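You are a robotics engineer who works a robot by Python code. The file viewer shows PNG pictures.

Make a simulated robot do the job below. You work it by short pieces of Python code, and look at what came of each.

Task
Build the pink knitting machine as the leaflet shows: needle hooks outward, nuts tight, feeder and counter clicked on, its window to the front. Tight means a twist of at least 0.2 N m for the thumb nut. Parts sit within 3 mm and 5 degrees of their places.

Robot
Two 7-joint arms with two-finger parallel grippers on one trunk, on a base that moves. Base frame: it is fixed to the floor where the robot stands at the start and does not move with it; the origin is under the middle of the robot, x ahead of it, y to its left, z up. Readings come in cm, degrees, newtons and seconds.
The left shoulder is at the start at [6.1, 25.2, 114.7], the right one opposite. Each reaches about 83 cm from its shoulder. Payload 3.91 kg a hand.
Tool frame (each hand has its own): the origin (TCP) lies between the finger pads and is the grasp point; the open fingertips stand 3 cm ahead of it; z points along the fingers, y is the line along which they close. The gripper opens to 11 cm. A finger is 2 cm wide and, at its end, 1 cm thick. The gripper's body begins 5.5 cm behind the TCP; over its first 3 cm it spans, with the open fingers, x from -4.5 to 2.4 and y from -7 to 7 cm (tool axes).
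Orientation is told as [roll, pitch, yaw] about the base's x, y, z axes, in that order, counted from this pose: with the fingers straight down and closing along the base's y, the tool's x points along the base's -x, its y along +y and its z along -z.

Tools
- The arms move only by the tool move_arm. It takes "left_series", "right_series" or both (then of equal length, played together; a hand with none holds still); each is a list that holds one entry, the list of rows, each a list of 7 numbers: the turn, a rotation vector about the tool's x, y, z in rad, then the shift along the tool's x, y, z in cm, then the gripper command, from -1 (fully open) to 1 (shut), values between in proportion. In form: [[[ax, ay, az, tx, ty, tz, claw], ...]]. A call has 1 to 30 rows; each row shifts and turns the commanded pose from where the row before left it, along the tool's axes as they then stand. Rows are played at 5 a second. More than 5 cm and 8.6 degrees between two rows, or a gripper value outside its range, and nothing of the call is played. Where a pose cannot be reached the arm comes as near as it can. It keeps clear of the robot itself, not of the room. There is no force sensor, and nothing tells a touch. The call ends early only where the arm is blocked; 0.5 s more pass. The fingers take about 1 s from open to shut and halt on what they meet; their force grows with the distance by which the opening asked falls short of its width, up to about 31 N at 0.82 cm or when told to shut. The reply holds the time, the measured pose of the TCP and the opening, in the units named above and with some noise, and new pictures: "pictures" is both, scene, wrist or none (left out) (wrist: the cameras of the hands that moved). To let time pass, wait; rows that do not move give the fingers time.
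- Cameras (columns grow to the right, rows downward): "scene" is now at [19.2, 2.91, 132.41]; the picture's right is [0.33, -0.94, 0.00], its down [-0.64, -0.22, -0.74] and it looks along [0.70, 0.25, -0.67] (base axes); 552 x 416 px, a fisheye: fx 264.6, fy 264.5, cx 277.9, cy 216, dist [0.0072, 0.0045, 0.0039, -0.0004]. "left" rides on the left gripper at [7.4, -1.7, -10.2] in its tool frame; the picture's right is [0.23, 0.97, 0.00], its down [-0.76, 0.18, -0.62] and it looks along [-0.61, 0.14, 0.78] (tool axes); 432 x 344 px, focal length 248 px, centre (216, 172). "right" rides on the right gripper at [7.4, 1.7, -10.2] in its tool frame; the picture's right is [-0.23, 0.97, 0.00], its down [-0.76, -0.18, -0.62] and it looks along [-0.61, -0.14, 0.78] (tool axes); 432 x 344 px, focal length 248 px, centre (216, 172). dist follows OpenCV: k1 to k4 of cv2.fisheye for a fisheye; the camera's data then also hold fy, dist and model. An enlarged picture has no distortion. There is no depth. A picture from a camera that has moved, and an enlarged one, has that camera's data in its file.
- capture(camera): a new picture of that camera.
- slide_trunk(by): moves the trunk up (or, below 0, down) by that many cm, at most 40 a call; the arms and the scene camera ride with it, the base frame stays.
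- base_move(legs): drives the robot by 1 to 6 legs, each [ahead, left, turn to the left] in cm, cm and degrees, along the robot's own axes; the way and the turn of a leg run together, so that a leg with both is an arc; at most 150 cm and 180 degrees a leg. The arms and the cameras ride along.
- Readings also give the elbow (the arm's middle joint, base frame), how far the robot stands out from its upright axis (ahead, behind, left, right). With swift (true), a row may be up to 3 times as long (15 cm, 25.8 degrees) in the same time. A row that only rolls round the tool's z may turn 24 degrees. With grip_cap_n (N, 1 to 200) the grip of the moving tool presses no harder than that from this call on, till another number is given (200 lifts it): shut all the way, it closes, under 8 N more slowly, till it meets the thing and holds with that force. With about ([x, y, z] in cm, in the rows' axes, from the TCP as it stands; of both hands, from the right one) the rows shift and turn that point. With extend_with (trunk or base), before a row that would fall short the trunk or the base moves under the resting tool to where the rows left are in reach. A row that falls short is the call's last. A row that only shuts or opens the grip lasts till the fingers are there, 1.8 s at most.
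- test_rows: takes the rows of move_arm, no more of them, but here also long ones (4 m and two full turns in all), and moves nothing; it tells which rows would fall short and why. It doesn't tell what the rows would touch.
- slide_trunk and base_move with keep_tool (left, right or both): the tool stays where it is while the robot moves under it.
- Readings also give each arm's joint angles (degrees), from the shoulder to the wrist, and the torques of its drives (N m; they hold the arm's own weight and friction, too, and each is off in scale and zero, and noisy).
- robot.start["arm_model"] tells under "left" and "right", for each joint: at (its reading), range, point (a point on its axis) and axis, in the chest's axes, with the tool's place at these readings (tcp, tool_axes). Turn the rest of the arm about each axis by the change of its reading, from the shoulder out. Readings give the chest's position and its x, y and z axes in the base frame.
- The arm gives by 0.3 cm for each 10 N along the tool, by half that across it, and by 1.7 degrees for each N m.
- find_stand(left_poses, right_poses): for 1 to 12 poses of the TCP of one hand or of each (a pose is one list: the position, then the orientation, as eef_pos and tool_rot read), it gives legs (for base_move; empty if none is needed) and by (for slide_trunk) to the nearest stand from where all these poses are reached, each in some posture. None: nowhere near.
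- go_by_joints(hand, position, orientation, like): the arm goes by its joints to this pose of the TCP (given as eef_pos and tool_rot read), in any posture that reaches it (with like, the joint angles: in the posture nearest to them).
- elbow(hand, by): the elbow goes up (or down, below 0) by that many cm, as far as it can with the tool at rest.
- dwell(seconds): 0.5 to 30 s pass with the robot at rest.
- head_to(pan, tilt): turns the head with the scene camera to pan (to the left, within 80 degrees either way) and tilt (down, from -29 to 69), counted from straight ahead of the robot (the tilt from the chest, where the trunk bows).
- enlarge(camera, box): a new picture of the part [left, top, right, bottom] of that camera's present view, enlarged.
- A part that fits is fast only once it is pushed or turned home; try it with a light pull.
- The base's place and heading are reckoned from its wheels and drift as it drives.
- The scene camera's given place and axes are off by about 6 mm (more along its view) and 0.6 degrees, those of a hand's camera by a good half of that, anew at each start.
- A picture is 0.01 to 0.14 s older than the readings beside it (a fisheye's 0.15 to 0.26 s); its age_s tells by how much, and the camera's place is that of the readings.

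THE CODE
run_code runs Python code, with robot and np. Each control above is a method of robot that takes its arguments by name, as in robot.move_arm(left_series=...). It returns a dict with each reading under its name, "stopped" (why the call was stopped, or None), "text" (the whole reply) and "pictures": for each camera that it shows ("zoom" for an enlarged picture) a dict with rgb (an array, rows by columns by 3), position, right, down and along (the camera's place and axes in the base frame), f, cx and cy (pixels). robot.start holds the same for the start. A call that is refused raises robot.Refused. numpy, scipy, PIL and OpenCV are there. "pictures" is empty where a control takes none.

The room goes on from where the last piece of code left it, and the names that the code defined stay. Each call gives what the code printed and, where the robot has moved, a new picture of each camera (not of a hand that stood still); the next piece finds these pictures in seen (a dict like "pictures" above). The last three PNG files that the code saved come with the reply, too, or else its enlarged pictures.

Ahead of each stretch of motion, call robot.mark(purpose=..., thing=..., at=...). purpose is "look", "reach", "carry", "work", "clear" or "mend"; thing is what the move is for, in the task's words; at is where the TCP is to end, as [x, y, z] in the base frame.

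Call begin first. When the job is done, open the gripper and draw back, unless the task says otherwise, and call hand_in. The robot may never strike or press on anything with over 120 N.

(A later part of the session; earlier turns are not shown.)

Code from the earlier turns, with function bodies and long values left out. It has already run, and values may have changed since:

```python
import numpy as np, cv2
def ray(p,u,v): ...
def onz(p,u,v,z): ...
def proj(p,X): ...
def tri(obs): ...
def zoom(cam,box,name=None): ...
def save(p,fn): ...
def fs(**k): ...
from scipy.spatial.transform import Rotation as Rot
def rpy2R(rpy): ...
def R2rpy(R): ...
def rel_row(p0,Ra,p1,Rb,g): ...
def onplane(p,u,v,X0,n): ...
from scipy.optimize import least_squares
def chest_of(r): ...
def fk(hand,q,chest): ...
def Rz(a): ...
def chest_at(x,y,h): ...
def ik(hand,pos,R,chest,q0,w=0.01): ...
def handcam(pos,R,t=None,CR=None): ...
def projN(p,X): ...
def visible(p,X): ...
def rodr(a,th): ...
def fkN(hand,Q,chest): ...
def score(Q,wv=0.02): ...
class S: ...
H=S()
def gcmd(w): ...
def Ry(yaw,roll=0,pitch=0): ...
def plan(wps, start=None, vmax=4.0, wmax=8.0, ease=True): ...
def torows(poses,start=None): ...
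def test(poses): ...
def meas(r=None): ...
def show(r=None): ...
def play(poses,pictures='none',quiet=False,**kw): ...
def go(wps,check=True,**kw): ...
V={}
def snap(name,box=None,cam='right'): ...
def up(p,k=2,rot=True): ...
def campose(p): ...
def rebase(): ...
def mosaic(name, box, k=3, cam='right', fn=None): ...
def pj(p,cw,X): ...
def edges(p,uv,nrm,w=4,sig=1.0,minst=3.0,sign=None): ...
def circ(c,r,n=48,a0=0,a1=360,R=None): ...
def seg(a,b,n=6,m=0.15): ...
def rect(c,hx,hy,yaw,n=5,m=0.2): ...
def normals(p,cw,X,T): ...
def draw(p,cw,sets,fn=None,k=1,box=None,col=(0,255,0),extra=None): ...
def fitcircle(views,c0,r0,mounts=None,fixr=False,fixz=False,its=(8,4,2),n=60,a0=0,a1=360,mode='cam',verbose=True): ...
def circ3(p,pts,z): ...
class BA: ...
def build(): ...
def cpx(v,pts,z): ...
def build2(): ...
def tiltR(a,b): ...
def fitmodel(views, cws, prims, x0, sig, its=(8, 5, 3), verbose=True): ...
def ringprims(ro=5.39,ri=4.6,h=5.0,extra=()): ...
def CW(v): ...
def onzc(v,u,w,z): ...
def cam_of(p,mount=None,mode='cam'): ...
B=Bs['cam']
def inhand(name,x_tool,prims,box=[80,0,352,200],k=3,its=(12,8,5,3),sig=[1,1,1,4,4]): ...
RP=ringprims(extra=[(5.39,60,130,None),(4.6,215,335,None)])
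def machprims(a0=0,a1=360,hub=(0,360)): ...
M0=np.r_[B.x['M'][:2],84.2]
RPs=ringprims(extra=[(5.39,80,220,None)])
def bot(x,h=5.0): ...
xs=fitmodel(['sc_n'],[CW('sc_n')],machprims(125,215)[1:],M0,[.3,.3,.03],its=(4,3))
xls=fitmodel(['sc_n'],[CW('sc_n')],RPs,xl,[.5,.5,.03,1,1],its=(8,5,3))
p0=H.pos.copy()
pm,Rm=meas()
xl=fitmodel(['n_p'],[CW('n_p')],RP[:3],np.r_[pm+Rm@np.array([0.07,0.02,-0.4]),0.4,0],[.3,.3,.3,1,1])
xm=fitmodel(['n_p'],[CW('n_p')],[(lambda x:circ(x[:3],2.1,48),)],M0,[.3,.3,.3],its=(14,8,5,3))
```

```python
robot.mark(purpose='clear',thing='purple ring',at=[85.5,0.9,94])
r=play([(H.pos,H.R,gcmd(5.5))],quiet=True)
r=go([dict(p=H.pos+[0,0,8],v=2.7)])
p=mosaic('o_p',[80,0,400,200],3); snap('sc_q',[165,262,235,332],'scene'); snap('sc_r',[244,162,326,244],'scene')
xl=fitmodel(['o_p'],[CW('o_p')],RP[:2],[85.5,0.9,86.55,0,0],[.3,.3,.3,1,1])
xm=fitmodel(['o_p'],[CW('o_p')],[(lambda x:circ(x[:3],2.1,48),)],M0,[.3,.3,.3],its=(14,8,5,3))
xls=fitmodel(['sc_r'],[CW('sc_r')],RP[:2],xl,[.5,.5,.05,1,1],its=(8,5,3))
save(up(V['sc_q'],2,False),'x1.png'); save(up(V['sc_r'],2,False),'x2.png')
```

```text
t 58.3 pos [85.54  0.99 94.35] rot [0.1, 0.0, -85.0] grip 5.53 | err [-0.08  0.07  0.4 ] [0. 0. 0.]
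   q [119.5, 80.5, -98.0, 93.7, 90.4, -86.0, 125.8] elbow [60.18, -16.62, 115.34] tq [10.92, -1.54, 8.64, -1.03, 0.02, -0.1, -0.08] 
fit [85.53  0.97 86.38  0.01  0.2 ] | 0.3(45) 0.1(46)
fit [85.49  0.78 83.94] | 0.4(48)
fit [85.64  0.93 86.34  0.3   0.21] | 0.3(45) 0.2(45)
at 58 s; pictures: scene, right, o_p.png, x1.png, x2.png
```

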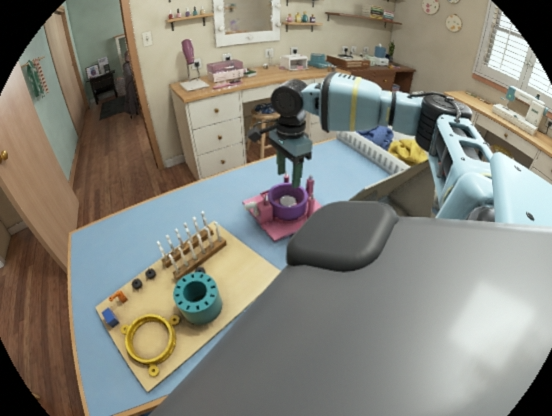

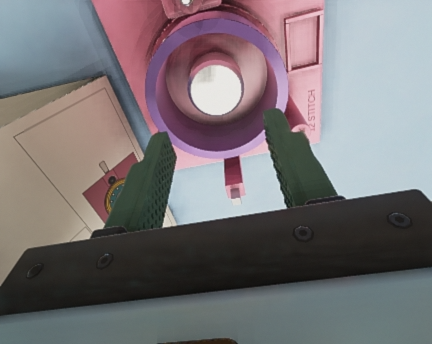

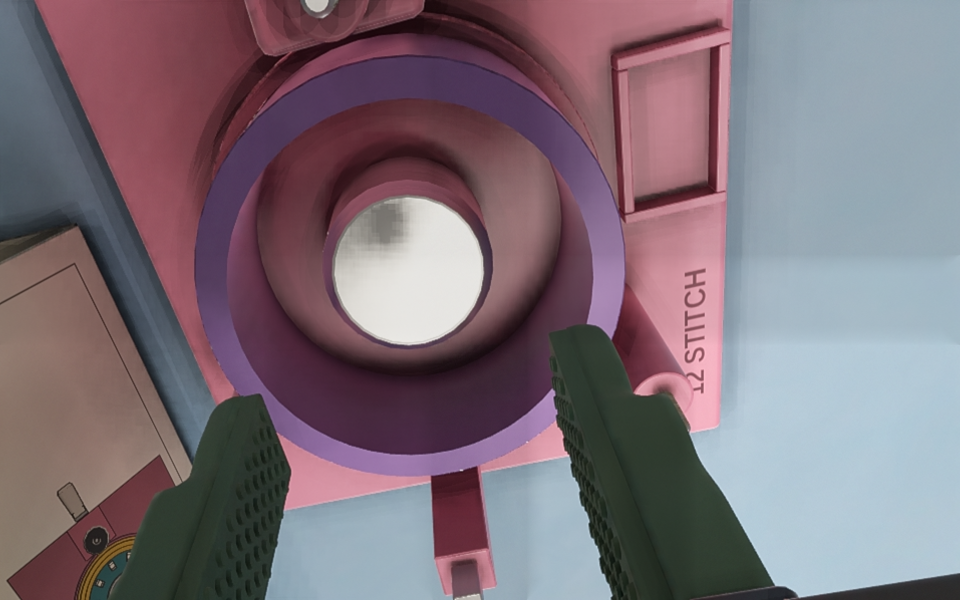

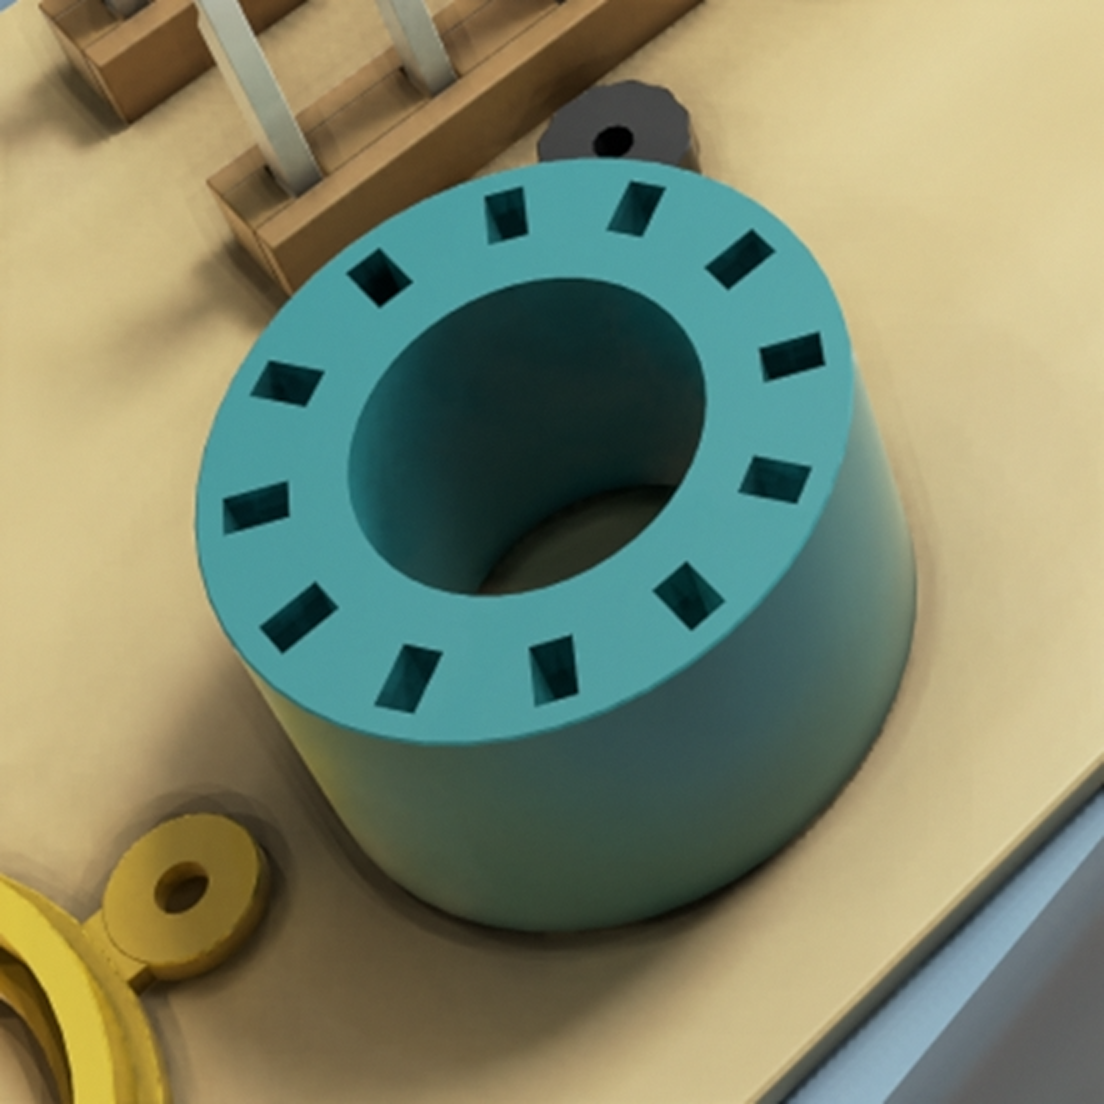

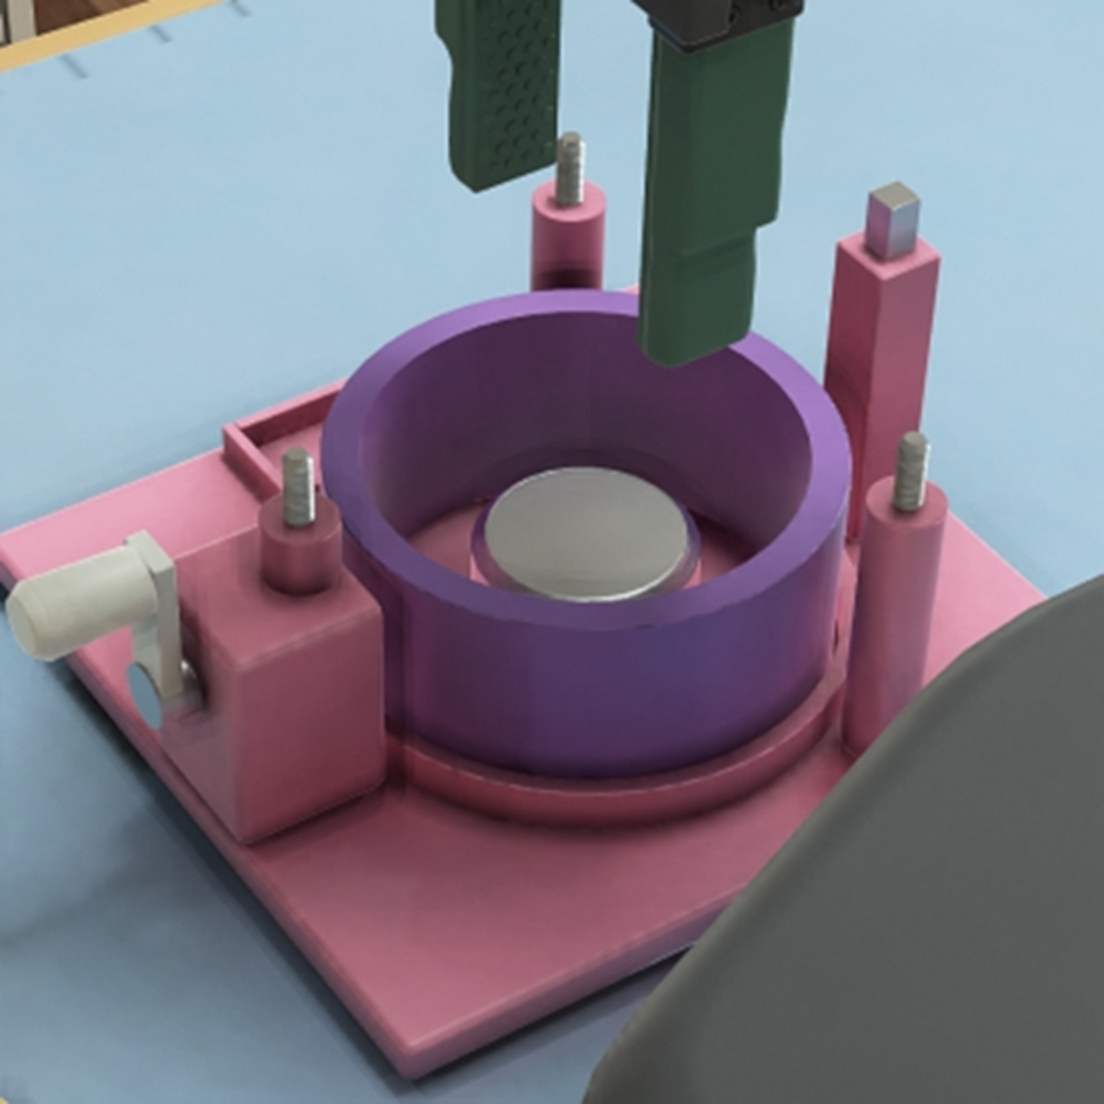

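```python
def slotpts(x,D,ks=range(12),n=3):
    # x: centre(3), tilt(2), yaw ; D: Ro,Ri,Rs,hl,hw
    Rt=tiltR(x[3],x[4]); Xs=[];Ts=[]
    for k in ks:
        a=x[5]+30*k; X,T=rect(Rz(a)@np.array([D[2],0,0]),D[3],D[4],a,n,0.28); Xs.append(X);Ts.append(T)
    return x[:3]+np.vstack(Xs)@Rt.T,np.vstack(Ts)@Rt.T
sl=[(380,277),(506,214),(637,208),(740,258),(792,357),(775,480),(689,596),(554,671),(408,678),(298,617),(256,507),(287,383)]
Xs=np.array([onzc('sc_q',u/2,v/2,87.6) for u,v in sl]); c=Xs.mean(0); d=Xs-c
print(c,np.linalg.norm(d,axis=1),np.degrees(np.arctan2(d[:,1],d[:,0]))%30)
pr=[(lambda x:circ(x[:3],x[6],48),),(lambda x:circ(x[:3],x[7],36),),(lambda x:slotpts(x,x[6:11]),),(lambda x:circ(x[:3]-[0,0,x[11]],x[6],20,120,220),['sc_q'])]
x0=np.r_[c,0,0,np.median(np.degrees(np.arctan2(d[:,1],d[:,0]))%30),4.4,2.4,np.linalg.norm(d,axis=1).mean(),.4,.25,6.5]
xt=fitmodel(['sc_q'],[CW('sc_q')],pr,x0,[.5,.5,.01,.01,.01,2,.3,.3,.2,.1,.1,1],its=(10,6,4,3))
xt=fitmodel(['sc_q','a_tray1'],[CW('sc_q'),CW('a_tray1')],pr,xt,[.5,.5,.5,.01,.01,2,.3,.3,.2,.1,.1,1],its=(4,3))
draw(V['sc_q'],CW('sc_q'),[q[0](xt)[0] for q in pr],'x1.png',k=2)
```

```text
[67.21 31.45 87.6 ] [3.68 3.69 3.69 3.69 3.68 3.69 3.69 3.7  3.68 3.69 3.68 3.69] [21.11 21.19 21.02 21.34 21.04 21.05 21.17 21.27 21.02 21.   21.11 21.25]
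fit [67.2  31.45 87.6   0.    0.   21.21  4.49  2.45  3.68  0.43  0.28  6.13] | 0.3(48) 0.1(36) 0.1(144) 0.3(20)
fit [67.42 31.48 87.27  0.    0.   21.2   4.52  2.47  3.71  0.43  0.28  6.17] | 0.3(48) 0.2(36) 0.1(144) 0.3(20) 0.3(48) 0.3(36) 0.4(144)
at 58 s; pictures: x1.png
```

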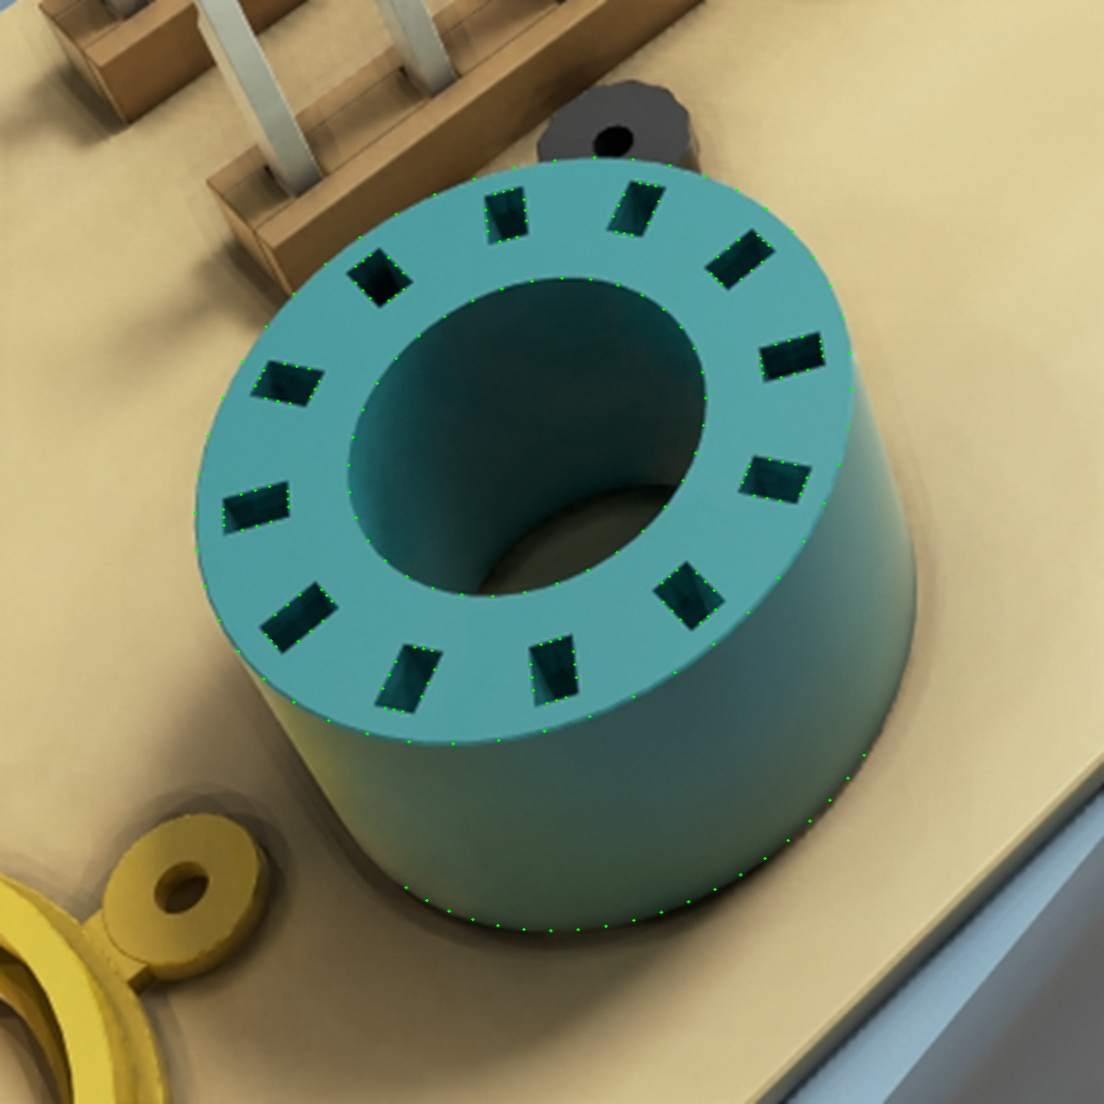

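```python
rebase()
robot.mark(purpose='reach',thing='teal needle cylinder',at=[67.4,31.5,87.4])
r=go([dict(p=[76,17,95.5],R=Ry(-70),g=gcmd(3)),dict(p=[67.4,31.5,94],R=Ry(-54),g=gcmd(0.6))])
p=mosaic('p_t',[110,0,432,190],4)
D=xt[6:11].copy()
def tealprims(ks=range(12),outer=True): return ([(lambda x:circ(x[:3],D[0],48,R=tiltR(x[3],x[4])),)] if outer else [])+[(lambda x:circ(x[:3],D[1],36,R=tiltR(x[3],x[4])),),(lambda x:slotpts(x,D,ks),)]
x1=fitmodel(['p_t'],[CW('p_t')],tealprims(),xt[:6],[.5,.5,.5,.3,.3,2],its=(20,12,6,3))
draw(p,CW('p_t'),[q[0](x1)[0] for q in tealprims()],'p_t.png')
```

```text
t 61.1 pos [66.98 31.09 93.56] rot [-0.3, 0.0, -54.1] grip 0.52 | err [-0.42 -0.41 -0.44] [-0.18  0.24 -0.1 ]
   q [118.3, 45.4, -97.2, 119.8, 89.3, -84.5, 155.9] elbow [70.16, 0.8, 115.72] tq [15.19, -0.33, 8.36, -0.62, -0.01, -0.03, -0.04] 
fit [67.31 31.42 87.22  0.01  0.08 21.13] | 0.5(41) 0.2(28) 0.2(114)
at 61 s; pictures: scene, right, p_t.png
```

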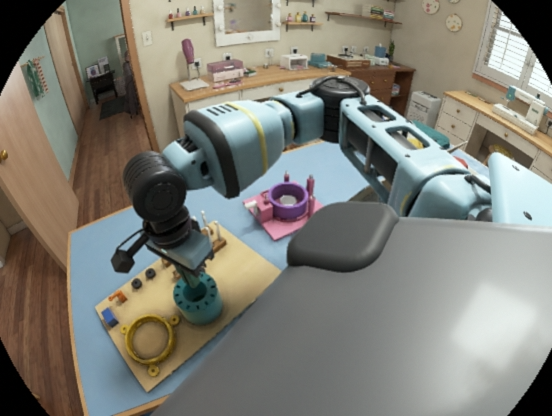

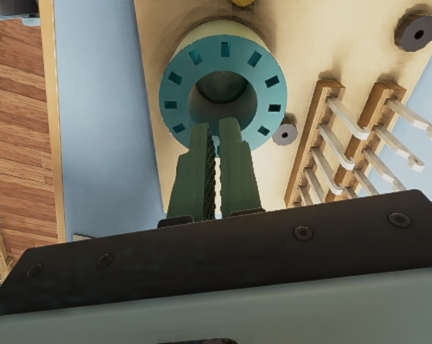

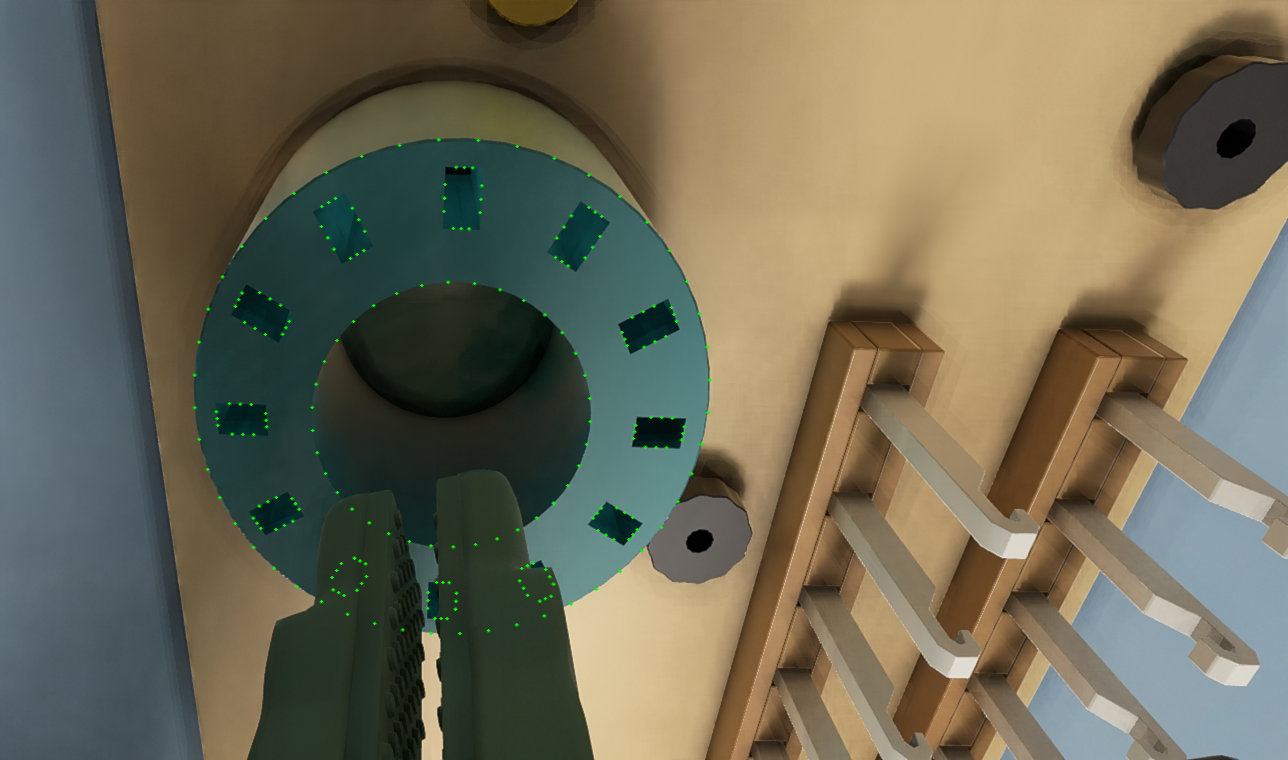

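```python
def T4(p,R): T=np.eye(4);T[:3,:3]=R;T[:3,3]=p;return T
reb={2,4,5,7,8,9,11,12,17}
chain=[];prev=T4([59.78,46.31,115.85],rpy2R([0,0,27.7]));C=prev.copy()
for i,(p,R,r) in enumerate(H.log):
    s=prev
    if i in reb: s=T4(*meas(H.log[i-1][2])) if i!=2 else T4([89.69,-19.13,110.57],rpy2R([5.1,-19.1,-156.2]))
    prev=T4(p,R); C=C@np.linalg.inv(s)@prev; chain.append(C.copy())
Ms=[T4(*meas(r)) for _,_,r in H.log]
def errs(y,idx):
    T=T4(y[:3],Rot.from_rotvec(np.radians(y[3:])).as_matrix()); o=np.array([75,10,95.]); T[:3,3]+=o-T[:3,:3]@o
    return T,np.array([np.r_[Ms[i][:3,3]-(T@chain[i])[:3,3],np.degrees(Rot.from_matrix(Ms[i][:3,:3]@(T@chain[i])[:3,:3].T).as_rotvec())] for i in idx])
s=least_squares(lambda y:errs(y,range(len(Ms)))[1].ravel(),np.zeros(6)); print(s.x)
T,E=errs(s.x,range(len(Ms)))
for i,e_ in enumerate(E): print(i,Ms[i][:3,3],e_,H.log[i][2]['chest position'])
```

```text
[ 0.02 -0.18 -0.1   0.09 -0.04 -0.03]
0 [ 83.83  13.79 109.8 ] [-0.18  0.   -0.11 -0.04 -0.05  0.23] [24.76, 29.57, 115.32]
1 [ 89.68 -19.13 110.57] [ 0.19 -0.01  0.1  -0.13  0.13 -0.27] [24.72, 29.62, 115.46]
2 [ 88.72  -8.97 109.81] [-0.06  0.01 -0.12 -0.08 -0.2  -0.02] [24.71, 29.57, 116.05]
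3 [ 85.66   4.15 102.96] [-0.1   0.12 -0.02  0.05 -0.08 -0.14] [24.63, 29.56, 115.86]
4 [67.11 17.1  94.98] [-0.17 -0.11 -0.05  0.15 -0.26  0.26] [24.66, 29.46, 115.94]
5 [67.47 17.67 86.38] [-0.06 -0.29  0.03 -0.18  0.13 -0.04] [24.71, 29.49, 115.94]
6 [67.46 17.69 86.4 ] [-0.07 -0.27  0.05 -0.08 -0.05  0.16] [24.7, 29.5, 115.94]
7 [80.81  0.94 95.81] [ 0.14  0.22  0.1  -0.08 -0.05  0.26] [24.71, 29.53, 115.94]
8 [77.23 12.19 93.22] [ 0.02  0.04  0.04  0.19  0.03 -0.1 ] [24.46, 29.43, 116.37]
9 [77.2  12.02 85.7 ] [ 0.01  0.04 -0.06  0.05  0.1  -0.08] [24.76, 29.59, 115.59]
10 [77.32 12.13 85.73] [ 0.13  0.15 -0.03  0.05  0.1  -0.08] [24.75, 29.59, 115.59]
11 [77.38 12.08 87.66] [ 0.2   0.1  -0.1   0.06 -0.   -0.08] [24.75, 29.59, 115.59]
12 [85.37  0.74 91.62] [ 0.03 -0.09  0.01  0.06 -0.   -0.08] [24.82, 29.45, 115.77]
13 [85.47  0.83 87.14] [ 0.03 -0.07 -0.07  0.05  0.1  -0.08] [24.68, 29.43, 115.98]
14 [85.45  0.96 86.1 ] [ 0.01  0.12  0.04  0.06 -0.   -0.08] [24.67, 29.43, 115.98]
15 [85.47  0.97 86.1 ] [ 0.03  0.13  0.04  0.06 -0.   -0.08] [24.66, 29.43, 115.98]
16 [85.54  0.99 94.35] [ 0.1   0.14  0.29  0.06 -0.   -0.08] [24.66, 29.43, 115.98]
17 [66.98 31.09 93.56] [-0.27 -0.24 -0.12 -0.11  0.24 -0.18] [24.57, 29.63, 115.76]
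at 61 s; pictures: none, as the robot has not moved
```

```python
Tc=T@chain[-1]; H.pos=Tc[:3,3].copy(); H.R=Tc[:3,:3].copy()
gp=np.array([67.33,31.44,87.3])
r=go([dict(p=gp+[0,0,3.5],R=Ry(-54),v=2),dict(p=gp,v=1.8)])
r=play([(H.pos,H.R,gcmd(3.3))])
robot.mark(purpose='carry',thing='teal needle cylinder',at=[85.5,0.9,87.7])
r=go([dict(p=gp+[0,0,2],v=1.0)])
p=mosaic('q_t',[100,0,340,200],3); pm,Rm=meas()
x1=fitmodel(['q_t'],[CW('q_t')],tealprims(),np.r_[pm+[0,0,-0.08],0,0,21.1],[.5,.5,.5,2,2,3],its=(20,12,6,3))
print('in tool',Rm.T@(x1[:3]-pm)); draw(p,CW('q_t'),[q[0](x1)[0] for q in tealprims()],'q_t.png',k=1.5)
```

```text
t 62.5 pos [67.55 31.43 87.21] rot [-0.3, 0.0, -54.1] grip 0.52 | err [ 0.22 -0.01 -0.09] [-0.18  0.24 -0.1 ]
   q [111.3, 43.8, -101.4, 116.5, 81.3, -78.7, 155.4] elbow [70.35, 1.57, 112.89] tq [15.42, 0.86, 8.05, 0.48, -0.16, -0.1, -0.04] 
t 67.6 pos [67.56 31.43 87.2 ] rot [-0.3, 0.0, -54.1] grip 2.76 | err [ 0.23 -0.01 -0.1 ] [-0.18  0.24 -0.1 ]
   q [111.3, 43.8, -101.4, 116.5, 81.2, -78.7, 155.4] elbow [70.35, 1.57, 112.89] tq [15.35, 0.3, 8.34, 0.69, 0.03, -0.06, -0.02] 
t 68.4 pos [67.5  31.49 89.37] rot [-0.3, 0.0, -54.1] grip 2.76 | err [0.17 0.05 0.07] [-0.18  0.24 -0.1 ]
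   q [113.1, 44.2, -99.7, 117.1, 83.7, -80.8, 155.1] elbow [70.61, 1.25, 113.73] tq [15.72, 0.78, 8.6, -0.06, -0.04, -0.03, -0.05] 
fit [67.57 31.52 89.4  -0.2   0.09 21.31] | 0.7(31) 0.2(20) 0.3(84)
in tool [-0.02  0.08 -0.03]
at 68 s; pictures: scene, right, q_t.png
```

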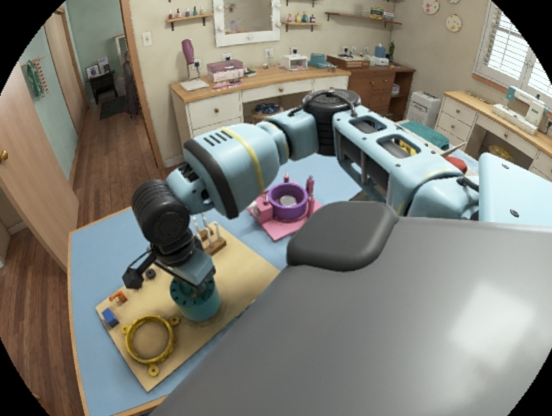

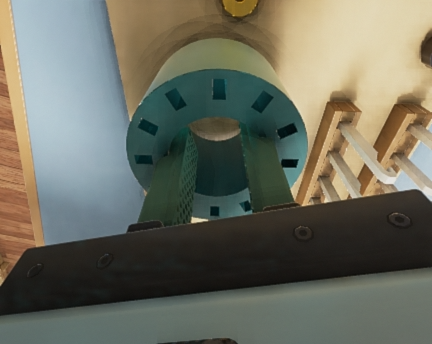

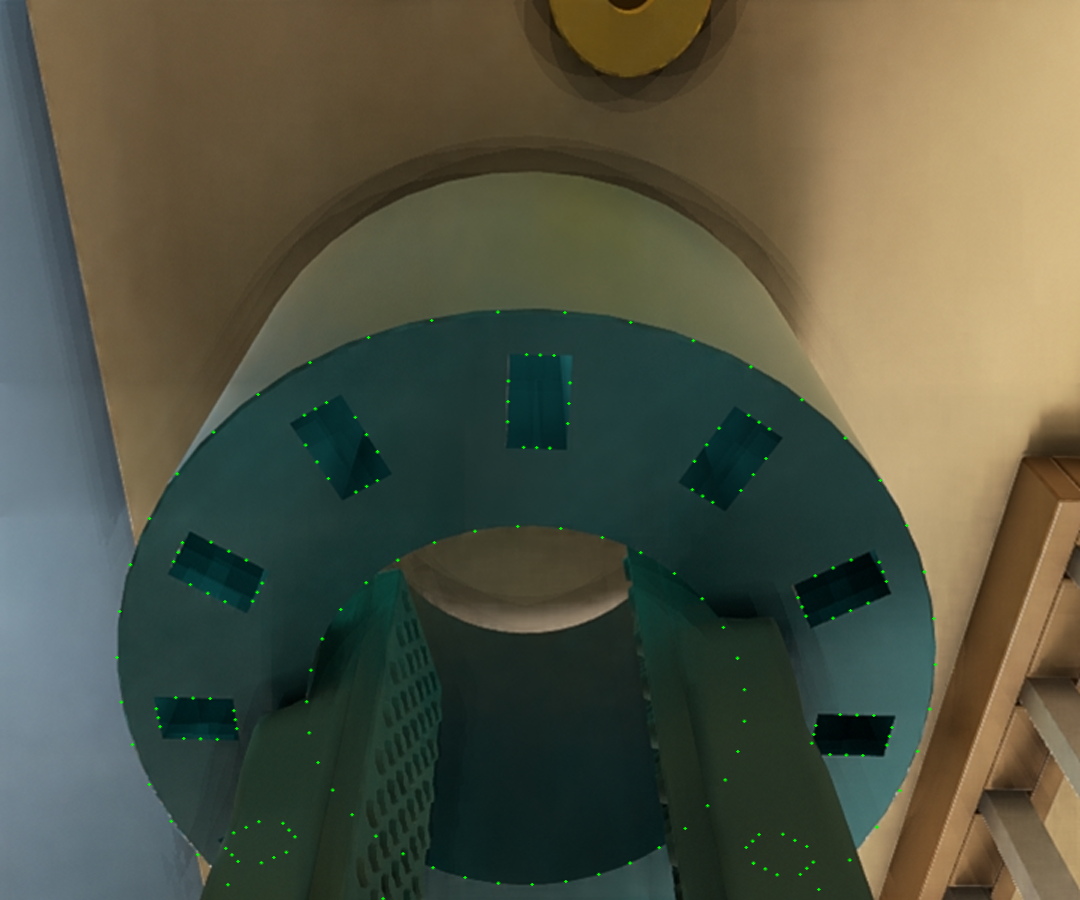

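```python
p0=H.pos.copy(); Rp=Ry(-70.15); Mc=np.array([85.53,0.93,0])-Rp@np.array([-0.02,0.08,0])
r=go([dict(p=[p0[0],p0[1],95.3],g=gcmd(3.7),v=2.5),dict(p=[p0[0]+1.2,p0[1]-2,96.8],v=2.5),dict(p=Mc+[-.6,1,96.8],R=Rp,v=3.5),dict(p=Mc+[0,0,96],v=1.5),dict(p=Mc+[0,0,93.1],v=1.3)])
p=mosaic('r_t',[100,0,340,200],3); snap('sc_s',[244,152,334,242],'scene'); pm,Rm=meas()
x1=fitmodel(['r_t'],[CW('r_t')],tealprims(),np.r_[pm+Rm@np.array([-0.02,0.08,-0.03]),0,0,5.2],[.5,.5,.5,2,2,3],its=(12,6,3))
print('in tool',Rm.T@(x1[:3]-pm)); draw(p,CW('r_t'),[q[0](x1)[0] for q in tealprims()]+[circ([85.53,.93,86.4],r_)[0] for r_ in(4.6,5.39)],'r_t.png',k=1.5)
draw(V['sc_s'],CW('sc_s'),[circ([85.53,.93,86.4],r_)[0] for r_ in(4.6,5.39)]+[circ(x1[:3]-[0,0,z],4.5)[0] for z in (0,6.17)],'x1.png',k=2)
```

```text
t 72.2 pos [85.36  0.95 93.18] rot [-0.1, -0.3, -70.4] grip 2.82 | err [-0.09  0.03  0.08] [-0.32 -0.01 -0.25]
   q [116.0, 80.3, -95.8, 93.8, 89.5, -85.1, 111.4] elbow [60.39, -16.78, 114.73] tq [11.51, 0.38, 9.13, -0.4, -0.12, 0.07, -0.04] 
fit [85.45  1.03 93.17 -0.32 -0.14  4.94] | 0.9(31) 0.2(24) 0.2(84)
in tool [0.05 0.11 0.  ]
at 74 s; pictures: scene, right, r_t.png, x1.png
```

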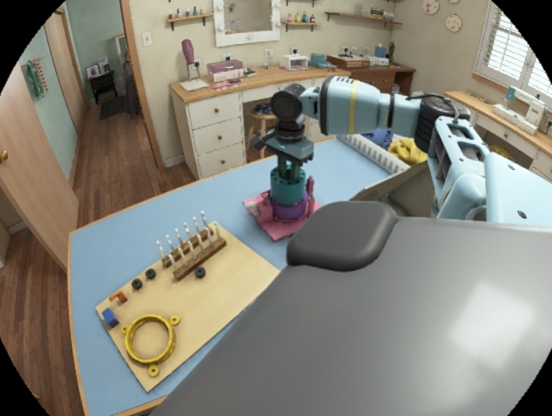

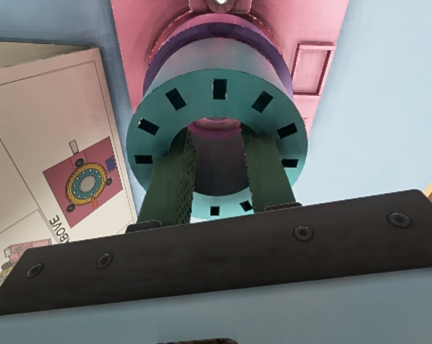

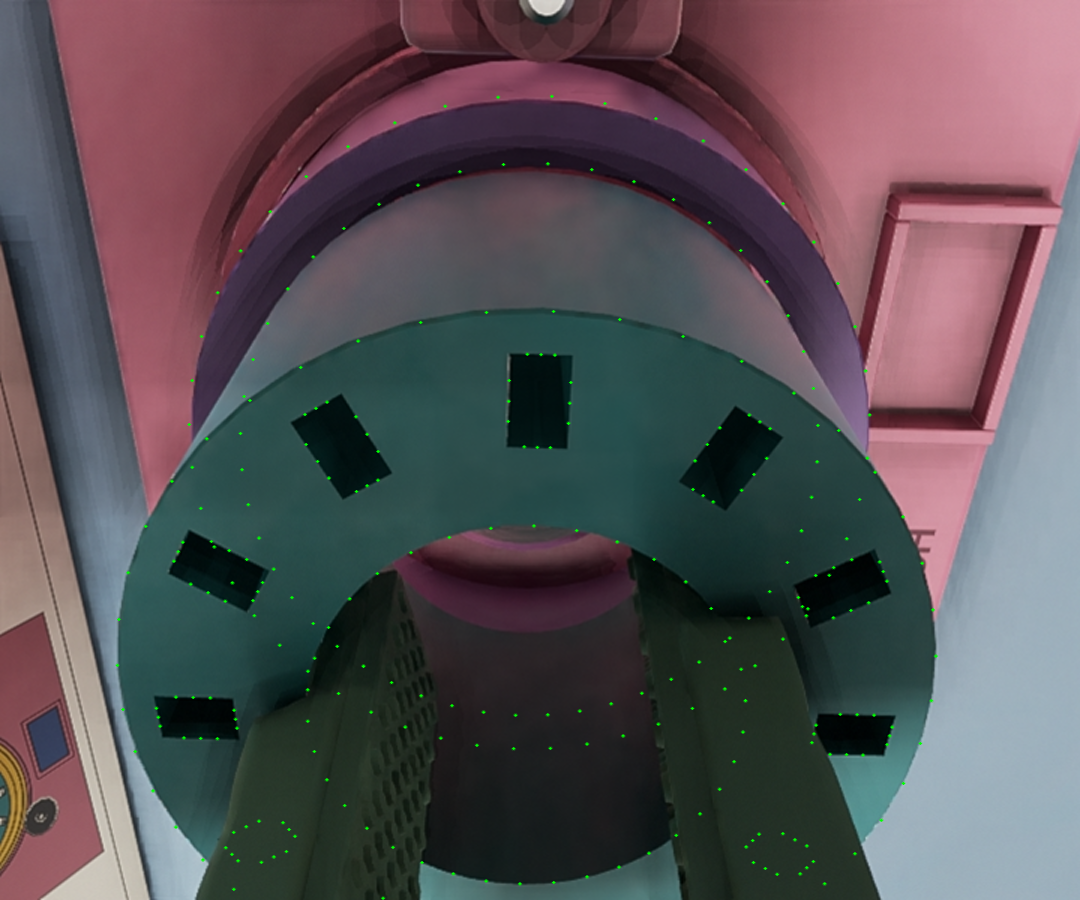

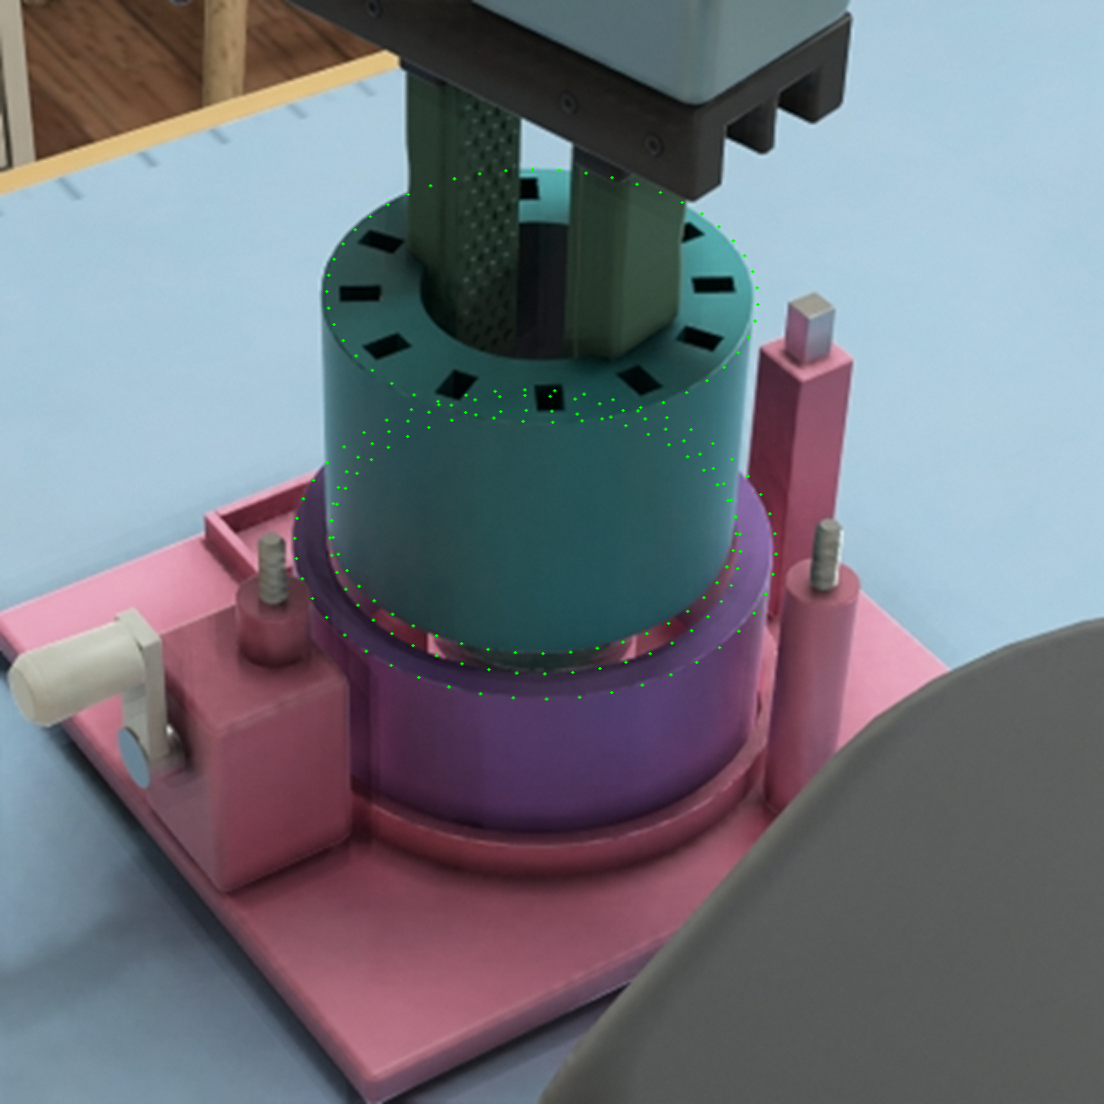

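```python
xp=fitmodel(['r_t'],[CW('r_t')],[(lambda x:circ(x[:3],5.39,40,30,170),),(lambda x:circ(x[:3]-[0,0,4.1],5.39,16,80,125),)],[85.53,.93,86.4],[.3,.3,.1],its=(6,4,3))
xb=fitmodel(['r_t'],[CW('r_t')],tealprims()+[(lambda x:circ(x[:3]-6.17*tiltR(x[3],x[4])[:,2],D[0],24,70,140,R=tiltR(x[3],x[4])),),(lambda x:circ(x[:3]-6.17*tiltR(x[3],x[4])[:,2],D[1],10,255,305,R=tiltR(x[3],x[4])),)],x1,[.3,.3,.3,1,1,2],its=(5,3))
xps=fitmodel(['sc_s'],[CW('sc_s')],[(lambda x:circ(x[:3],5.39,60,30,270),),(lambda x:circ(x[:3],4.6,40,80,220),)],[85.53,.93,86.4],[.3,.3,.02],its=(5,3))
xbs=fitmodel(['sc_s'],[CW('sc_s')],tealprims()+[(lambda x:circ(x[:3]-6.17*tiltR(x[3],x[4])[:,2],D[0],30,80,220,R=tiltR(x[3],x[4])),)],xb,[.3,.3,.02,1,1,2],its=(5,3))
print('hand',bot(xb,6.17)-xp,'scene',bot(xbs,6.17)-xps)
```

```text
fit [85.55  0.88 86.35] | 0.2(40) 0.8(16)
fit [85.45  1.04 93.18 -0.27 -0.13  4.94] | 0.9(31) 0.2(24) 0.2(84) 0.2(24) 1.1(10)
fit [85.61  0.96 86.39] | 0.6(60) 0.2(40)
fit [85.55  1.1  93.14 -0.26 -0.09  5.08] | 0.6(40) 0.2(20) 0.1(117) 0.4(30)
hand [-0.09  0.13  0.66] scene [-0.05  0.11  0.58]
at 74 s; pictures: none, as the robot has not moved
```

```python
p0=H.pos.copy(); d=np.array([0.08,-0.12,0])
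r=go([dict(p=p0+d+[0,0,-0.15],t=1),dict(p=p0+d+[0,0,-0.3],t=1),dict(p=p0+d+[0,0,-1.2],v=0.45)])
ez=meas()[0][2]-H.pos[2]
if ez<0.25:
    r=go([dict(p=[85.50,0.87,89.6],v=1.0),dict(p=[85.50,0.87,87.65],v=0.8)])
p=mosaic('s_t',[100,0,340,200],3); snap('sc_u',[244,152,334,242],'scene'); pm,Rm=meas()
x1=fitmodel(['s_t'],[CW('s_t')],tealprims(),np.r_[pm+Rm@np.array([0.02,0.09,-0.03]),0,0,5.2],[.5,.5,.5,2,2,3],its=(12,6,3))
print('in tool',Rm.T@(x1[:3]-pm)); save(up(V['sc_u'],2,False),'x1.png')
```

```text
t 77.6 pos [85.56  0.84 91.86] rot [-0.1, -0.3, -70.3] grip 2.85 | err [ 0.03  0.04 -0.04] [-0.32 -0.01 -0.15]
   q [114.6, 80.1, -96.3, 93.2, 89.2, -83.2, 110.9] elbow [60.6, -16.48, 114.78] tq [11.29, 1.09, 9.28, -0.9, -0.04, 0.0, -0.09] 
t 79.5 pos [85.62  0.87 87.62] rot [-0.1, 0.0, -70.1] grip 2.85 | err [ 0.12  0.   -0.03] [-0.03  0.09  0.05]
   q [109.5, 79.0, -97.6, 91.5, 88.5, -76.8, 110.6] elbow [60.94, -16.46, 114.09] tq [11.92, 2.03, 9.22, -0.52, -0.1, 0.02, -0.04] 
fit [85.57  0.87 87.69 -0.26  0.02  5.02] | 0.8(31) 0.3(23) 0.2(83)
in tool [ 0.02 -0.05 -0.07]
at 82 s; pictures: scene, right, s_t.png, x1.png
```

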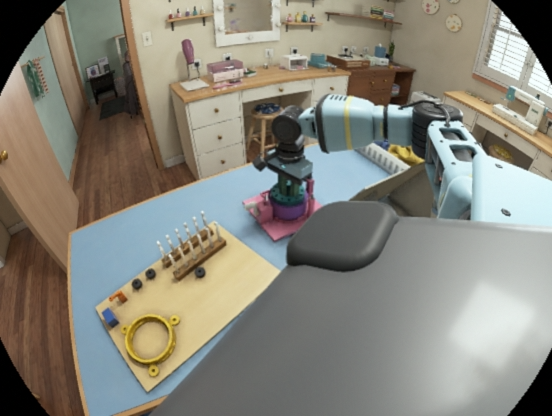

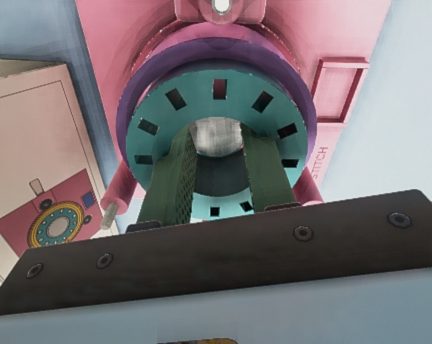

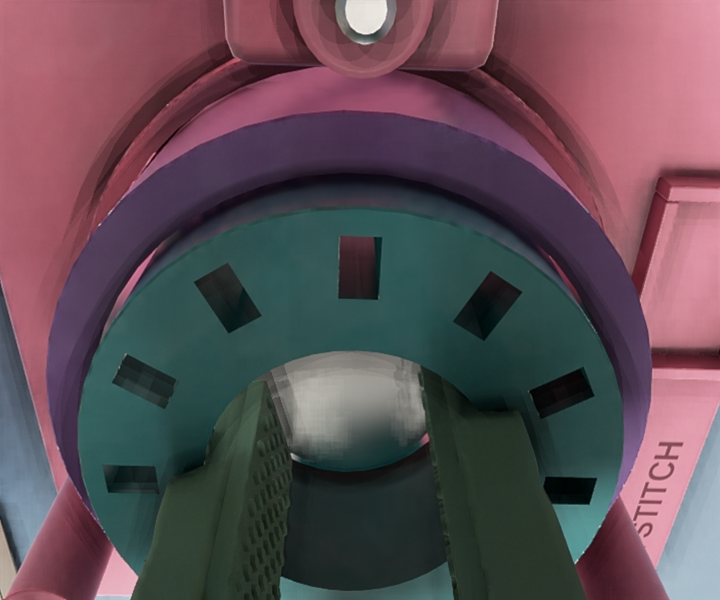

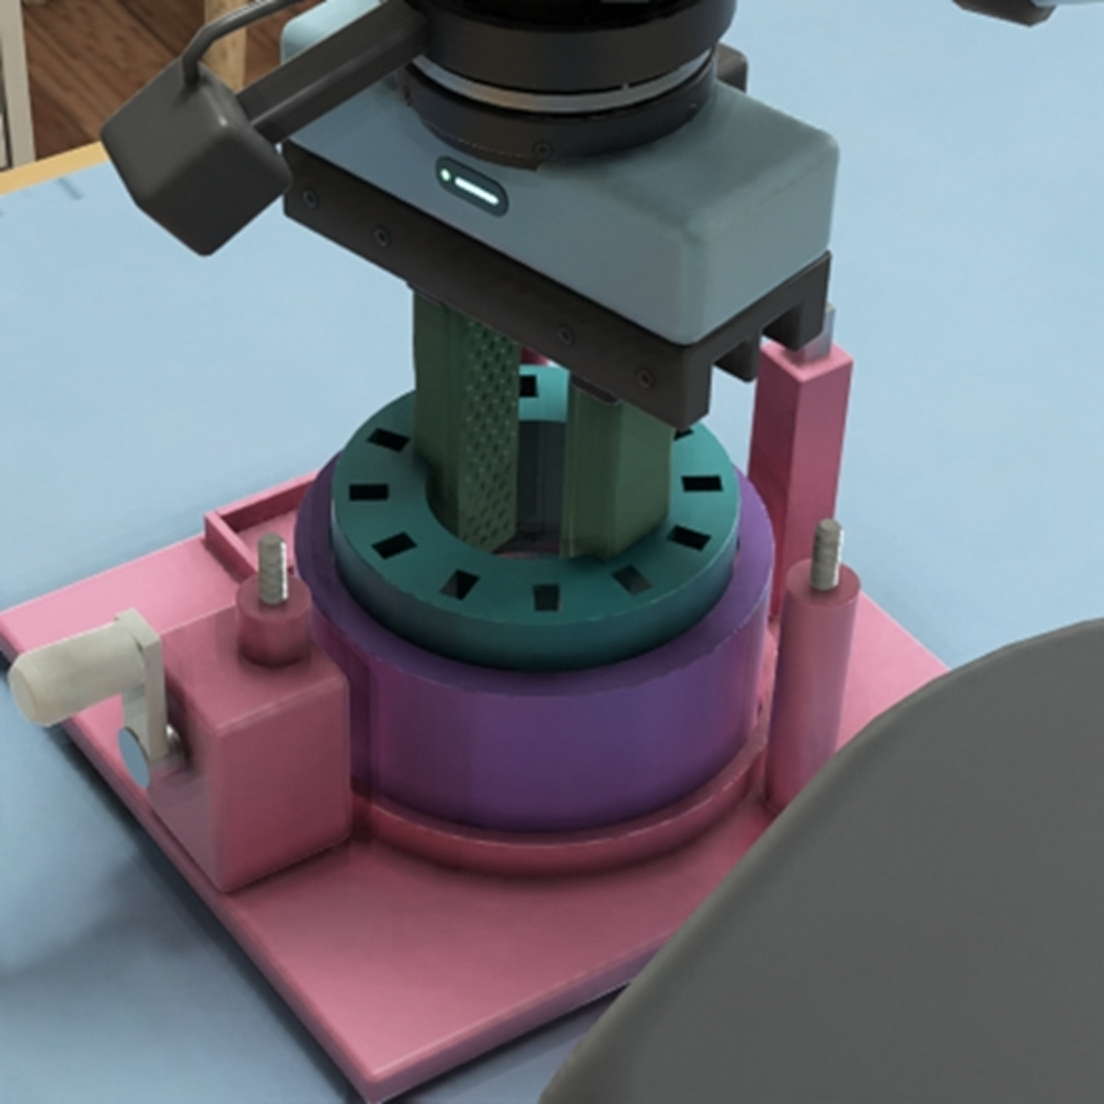

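```python
r=go([dict(p=H.pos+[0,0,-0.35],t=2)])
robot.mark(purpose='clear',thing='teal needle cylinder',at=[85.5,0.9,95])
r=play([(H.pos,H.R,gcmd(2.0))],quiet=True)
r=go([dict(p=[85.5,0.9,95.0],v=2.6)])
p=mosaic('t_t',[110,0,360,190],4); snap('sc_v',[250,166,322,238],'scene')
xT=fitmodel(['t_t'],[CW('t_t')],tealprims(),[85.55,.9,87.55,0,0,5.1],[.5,.5,.5,1,1,3],its=(20,12,6,3))
xTs=fitmodel(['sc_v'],[CW('sc_v')],tealprims(),xT,[.5,.5,.03,1,1,3],its=(8,5,3))
xp=fitmodel(['t_t'],[CW('t_t')],[(lambda x:circ(x[:3],5.39,40,0,200),)],[85.53,.93,86.4],[.3,.3,.2],its=(8,4,3))
draw(p,CW('t_t'),[q[0](xT)[0] for q in tealprims()],'t_t.png')
snap('sc_k',[155,205,232,282],'scene'); save(up(V['sc_k'],2,False),'x1.png')
```

```text
t 84.3 pos [85.62  0.85 87.61] rot [0.0, 0.3, -70.4] grip 2.87 | err [ 0.12 -0.02  0.31] [ 0.28  0.1  -0.25]
   q [109.4, 78.9, -97.6, 91.4, 88.6, -76.6, 110.5] elbow [60.94, -16.46, 114.09] tq [9.31, 0.61, 7.34, -0.58, 0.04, 0.2, -0.02] 
t 86.4 pos [85.53  0.98 94.84] rot [0.0, -0.2, -70.1] grip 2.04 | err [ 0.03  0.08 -0.16] [-0.19 -0.07  0.05]
   q [114.6, 80.4, -92.7, 93.6, 89.6, -87.2, 111.0] elbow [60.05, -16.67, 115.31] tq [11.2, -0.31, 8.83, -0.91, -0.1, -0.09, -0.03] 
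fit [85.57  0.83 87.61 -0.02  0.11  5.1 ] | 1.0(42) 0.2(32) 0.2(124)
fit [85.54  0.82 87.62  0.11  0.04  5.04] | 0.5(47) 0.1(36) 0.1(144)
fit [85.57  0.88 86.34] | 0.2(40)
at 86 s; pictures: scene, right, t_t.png, x1.png
```

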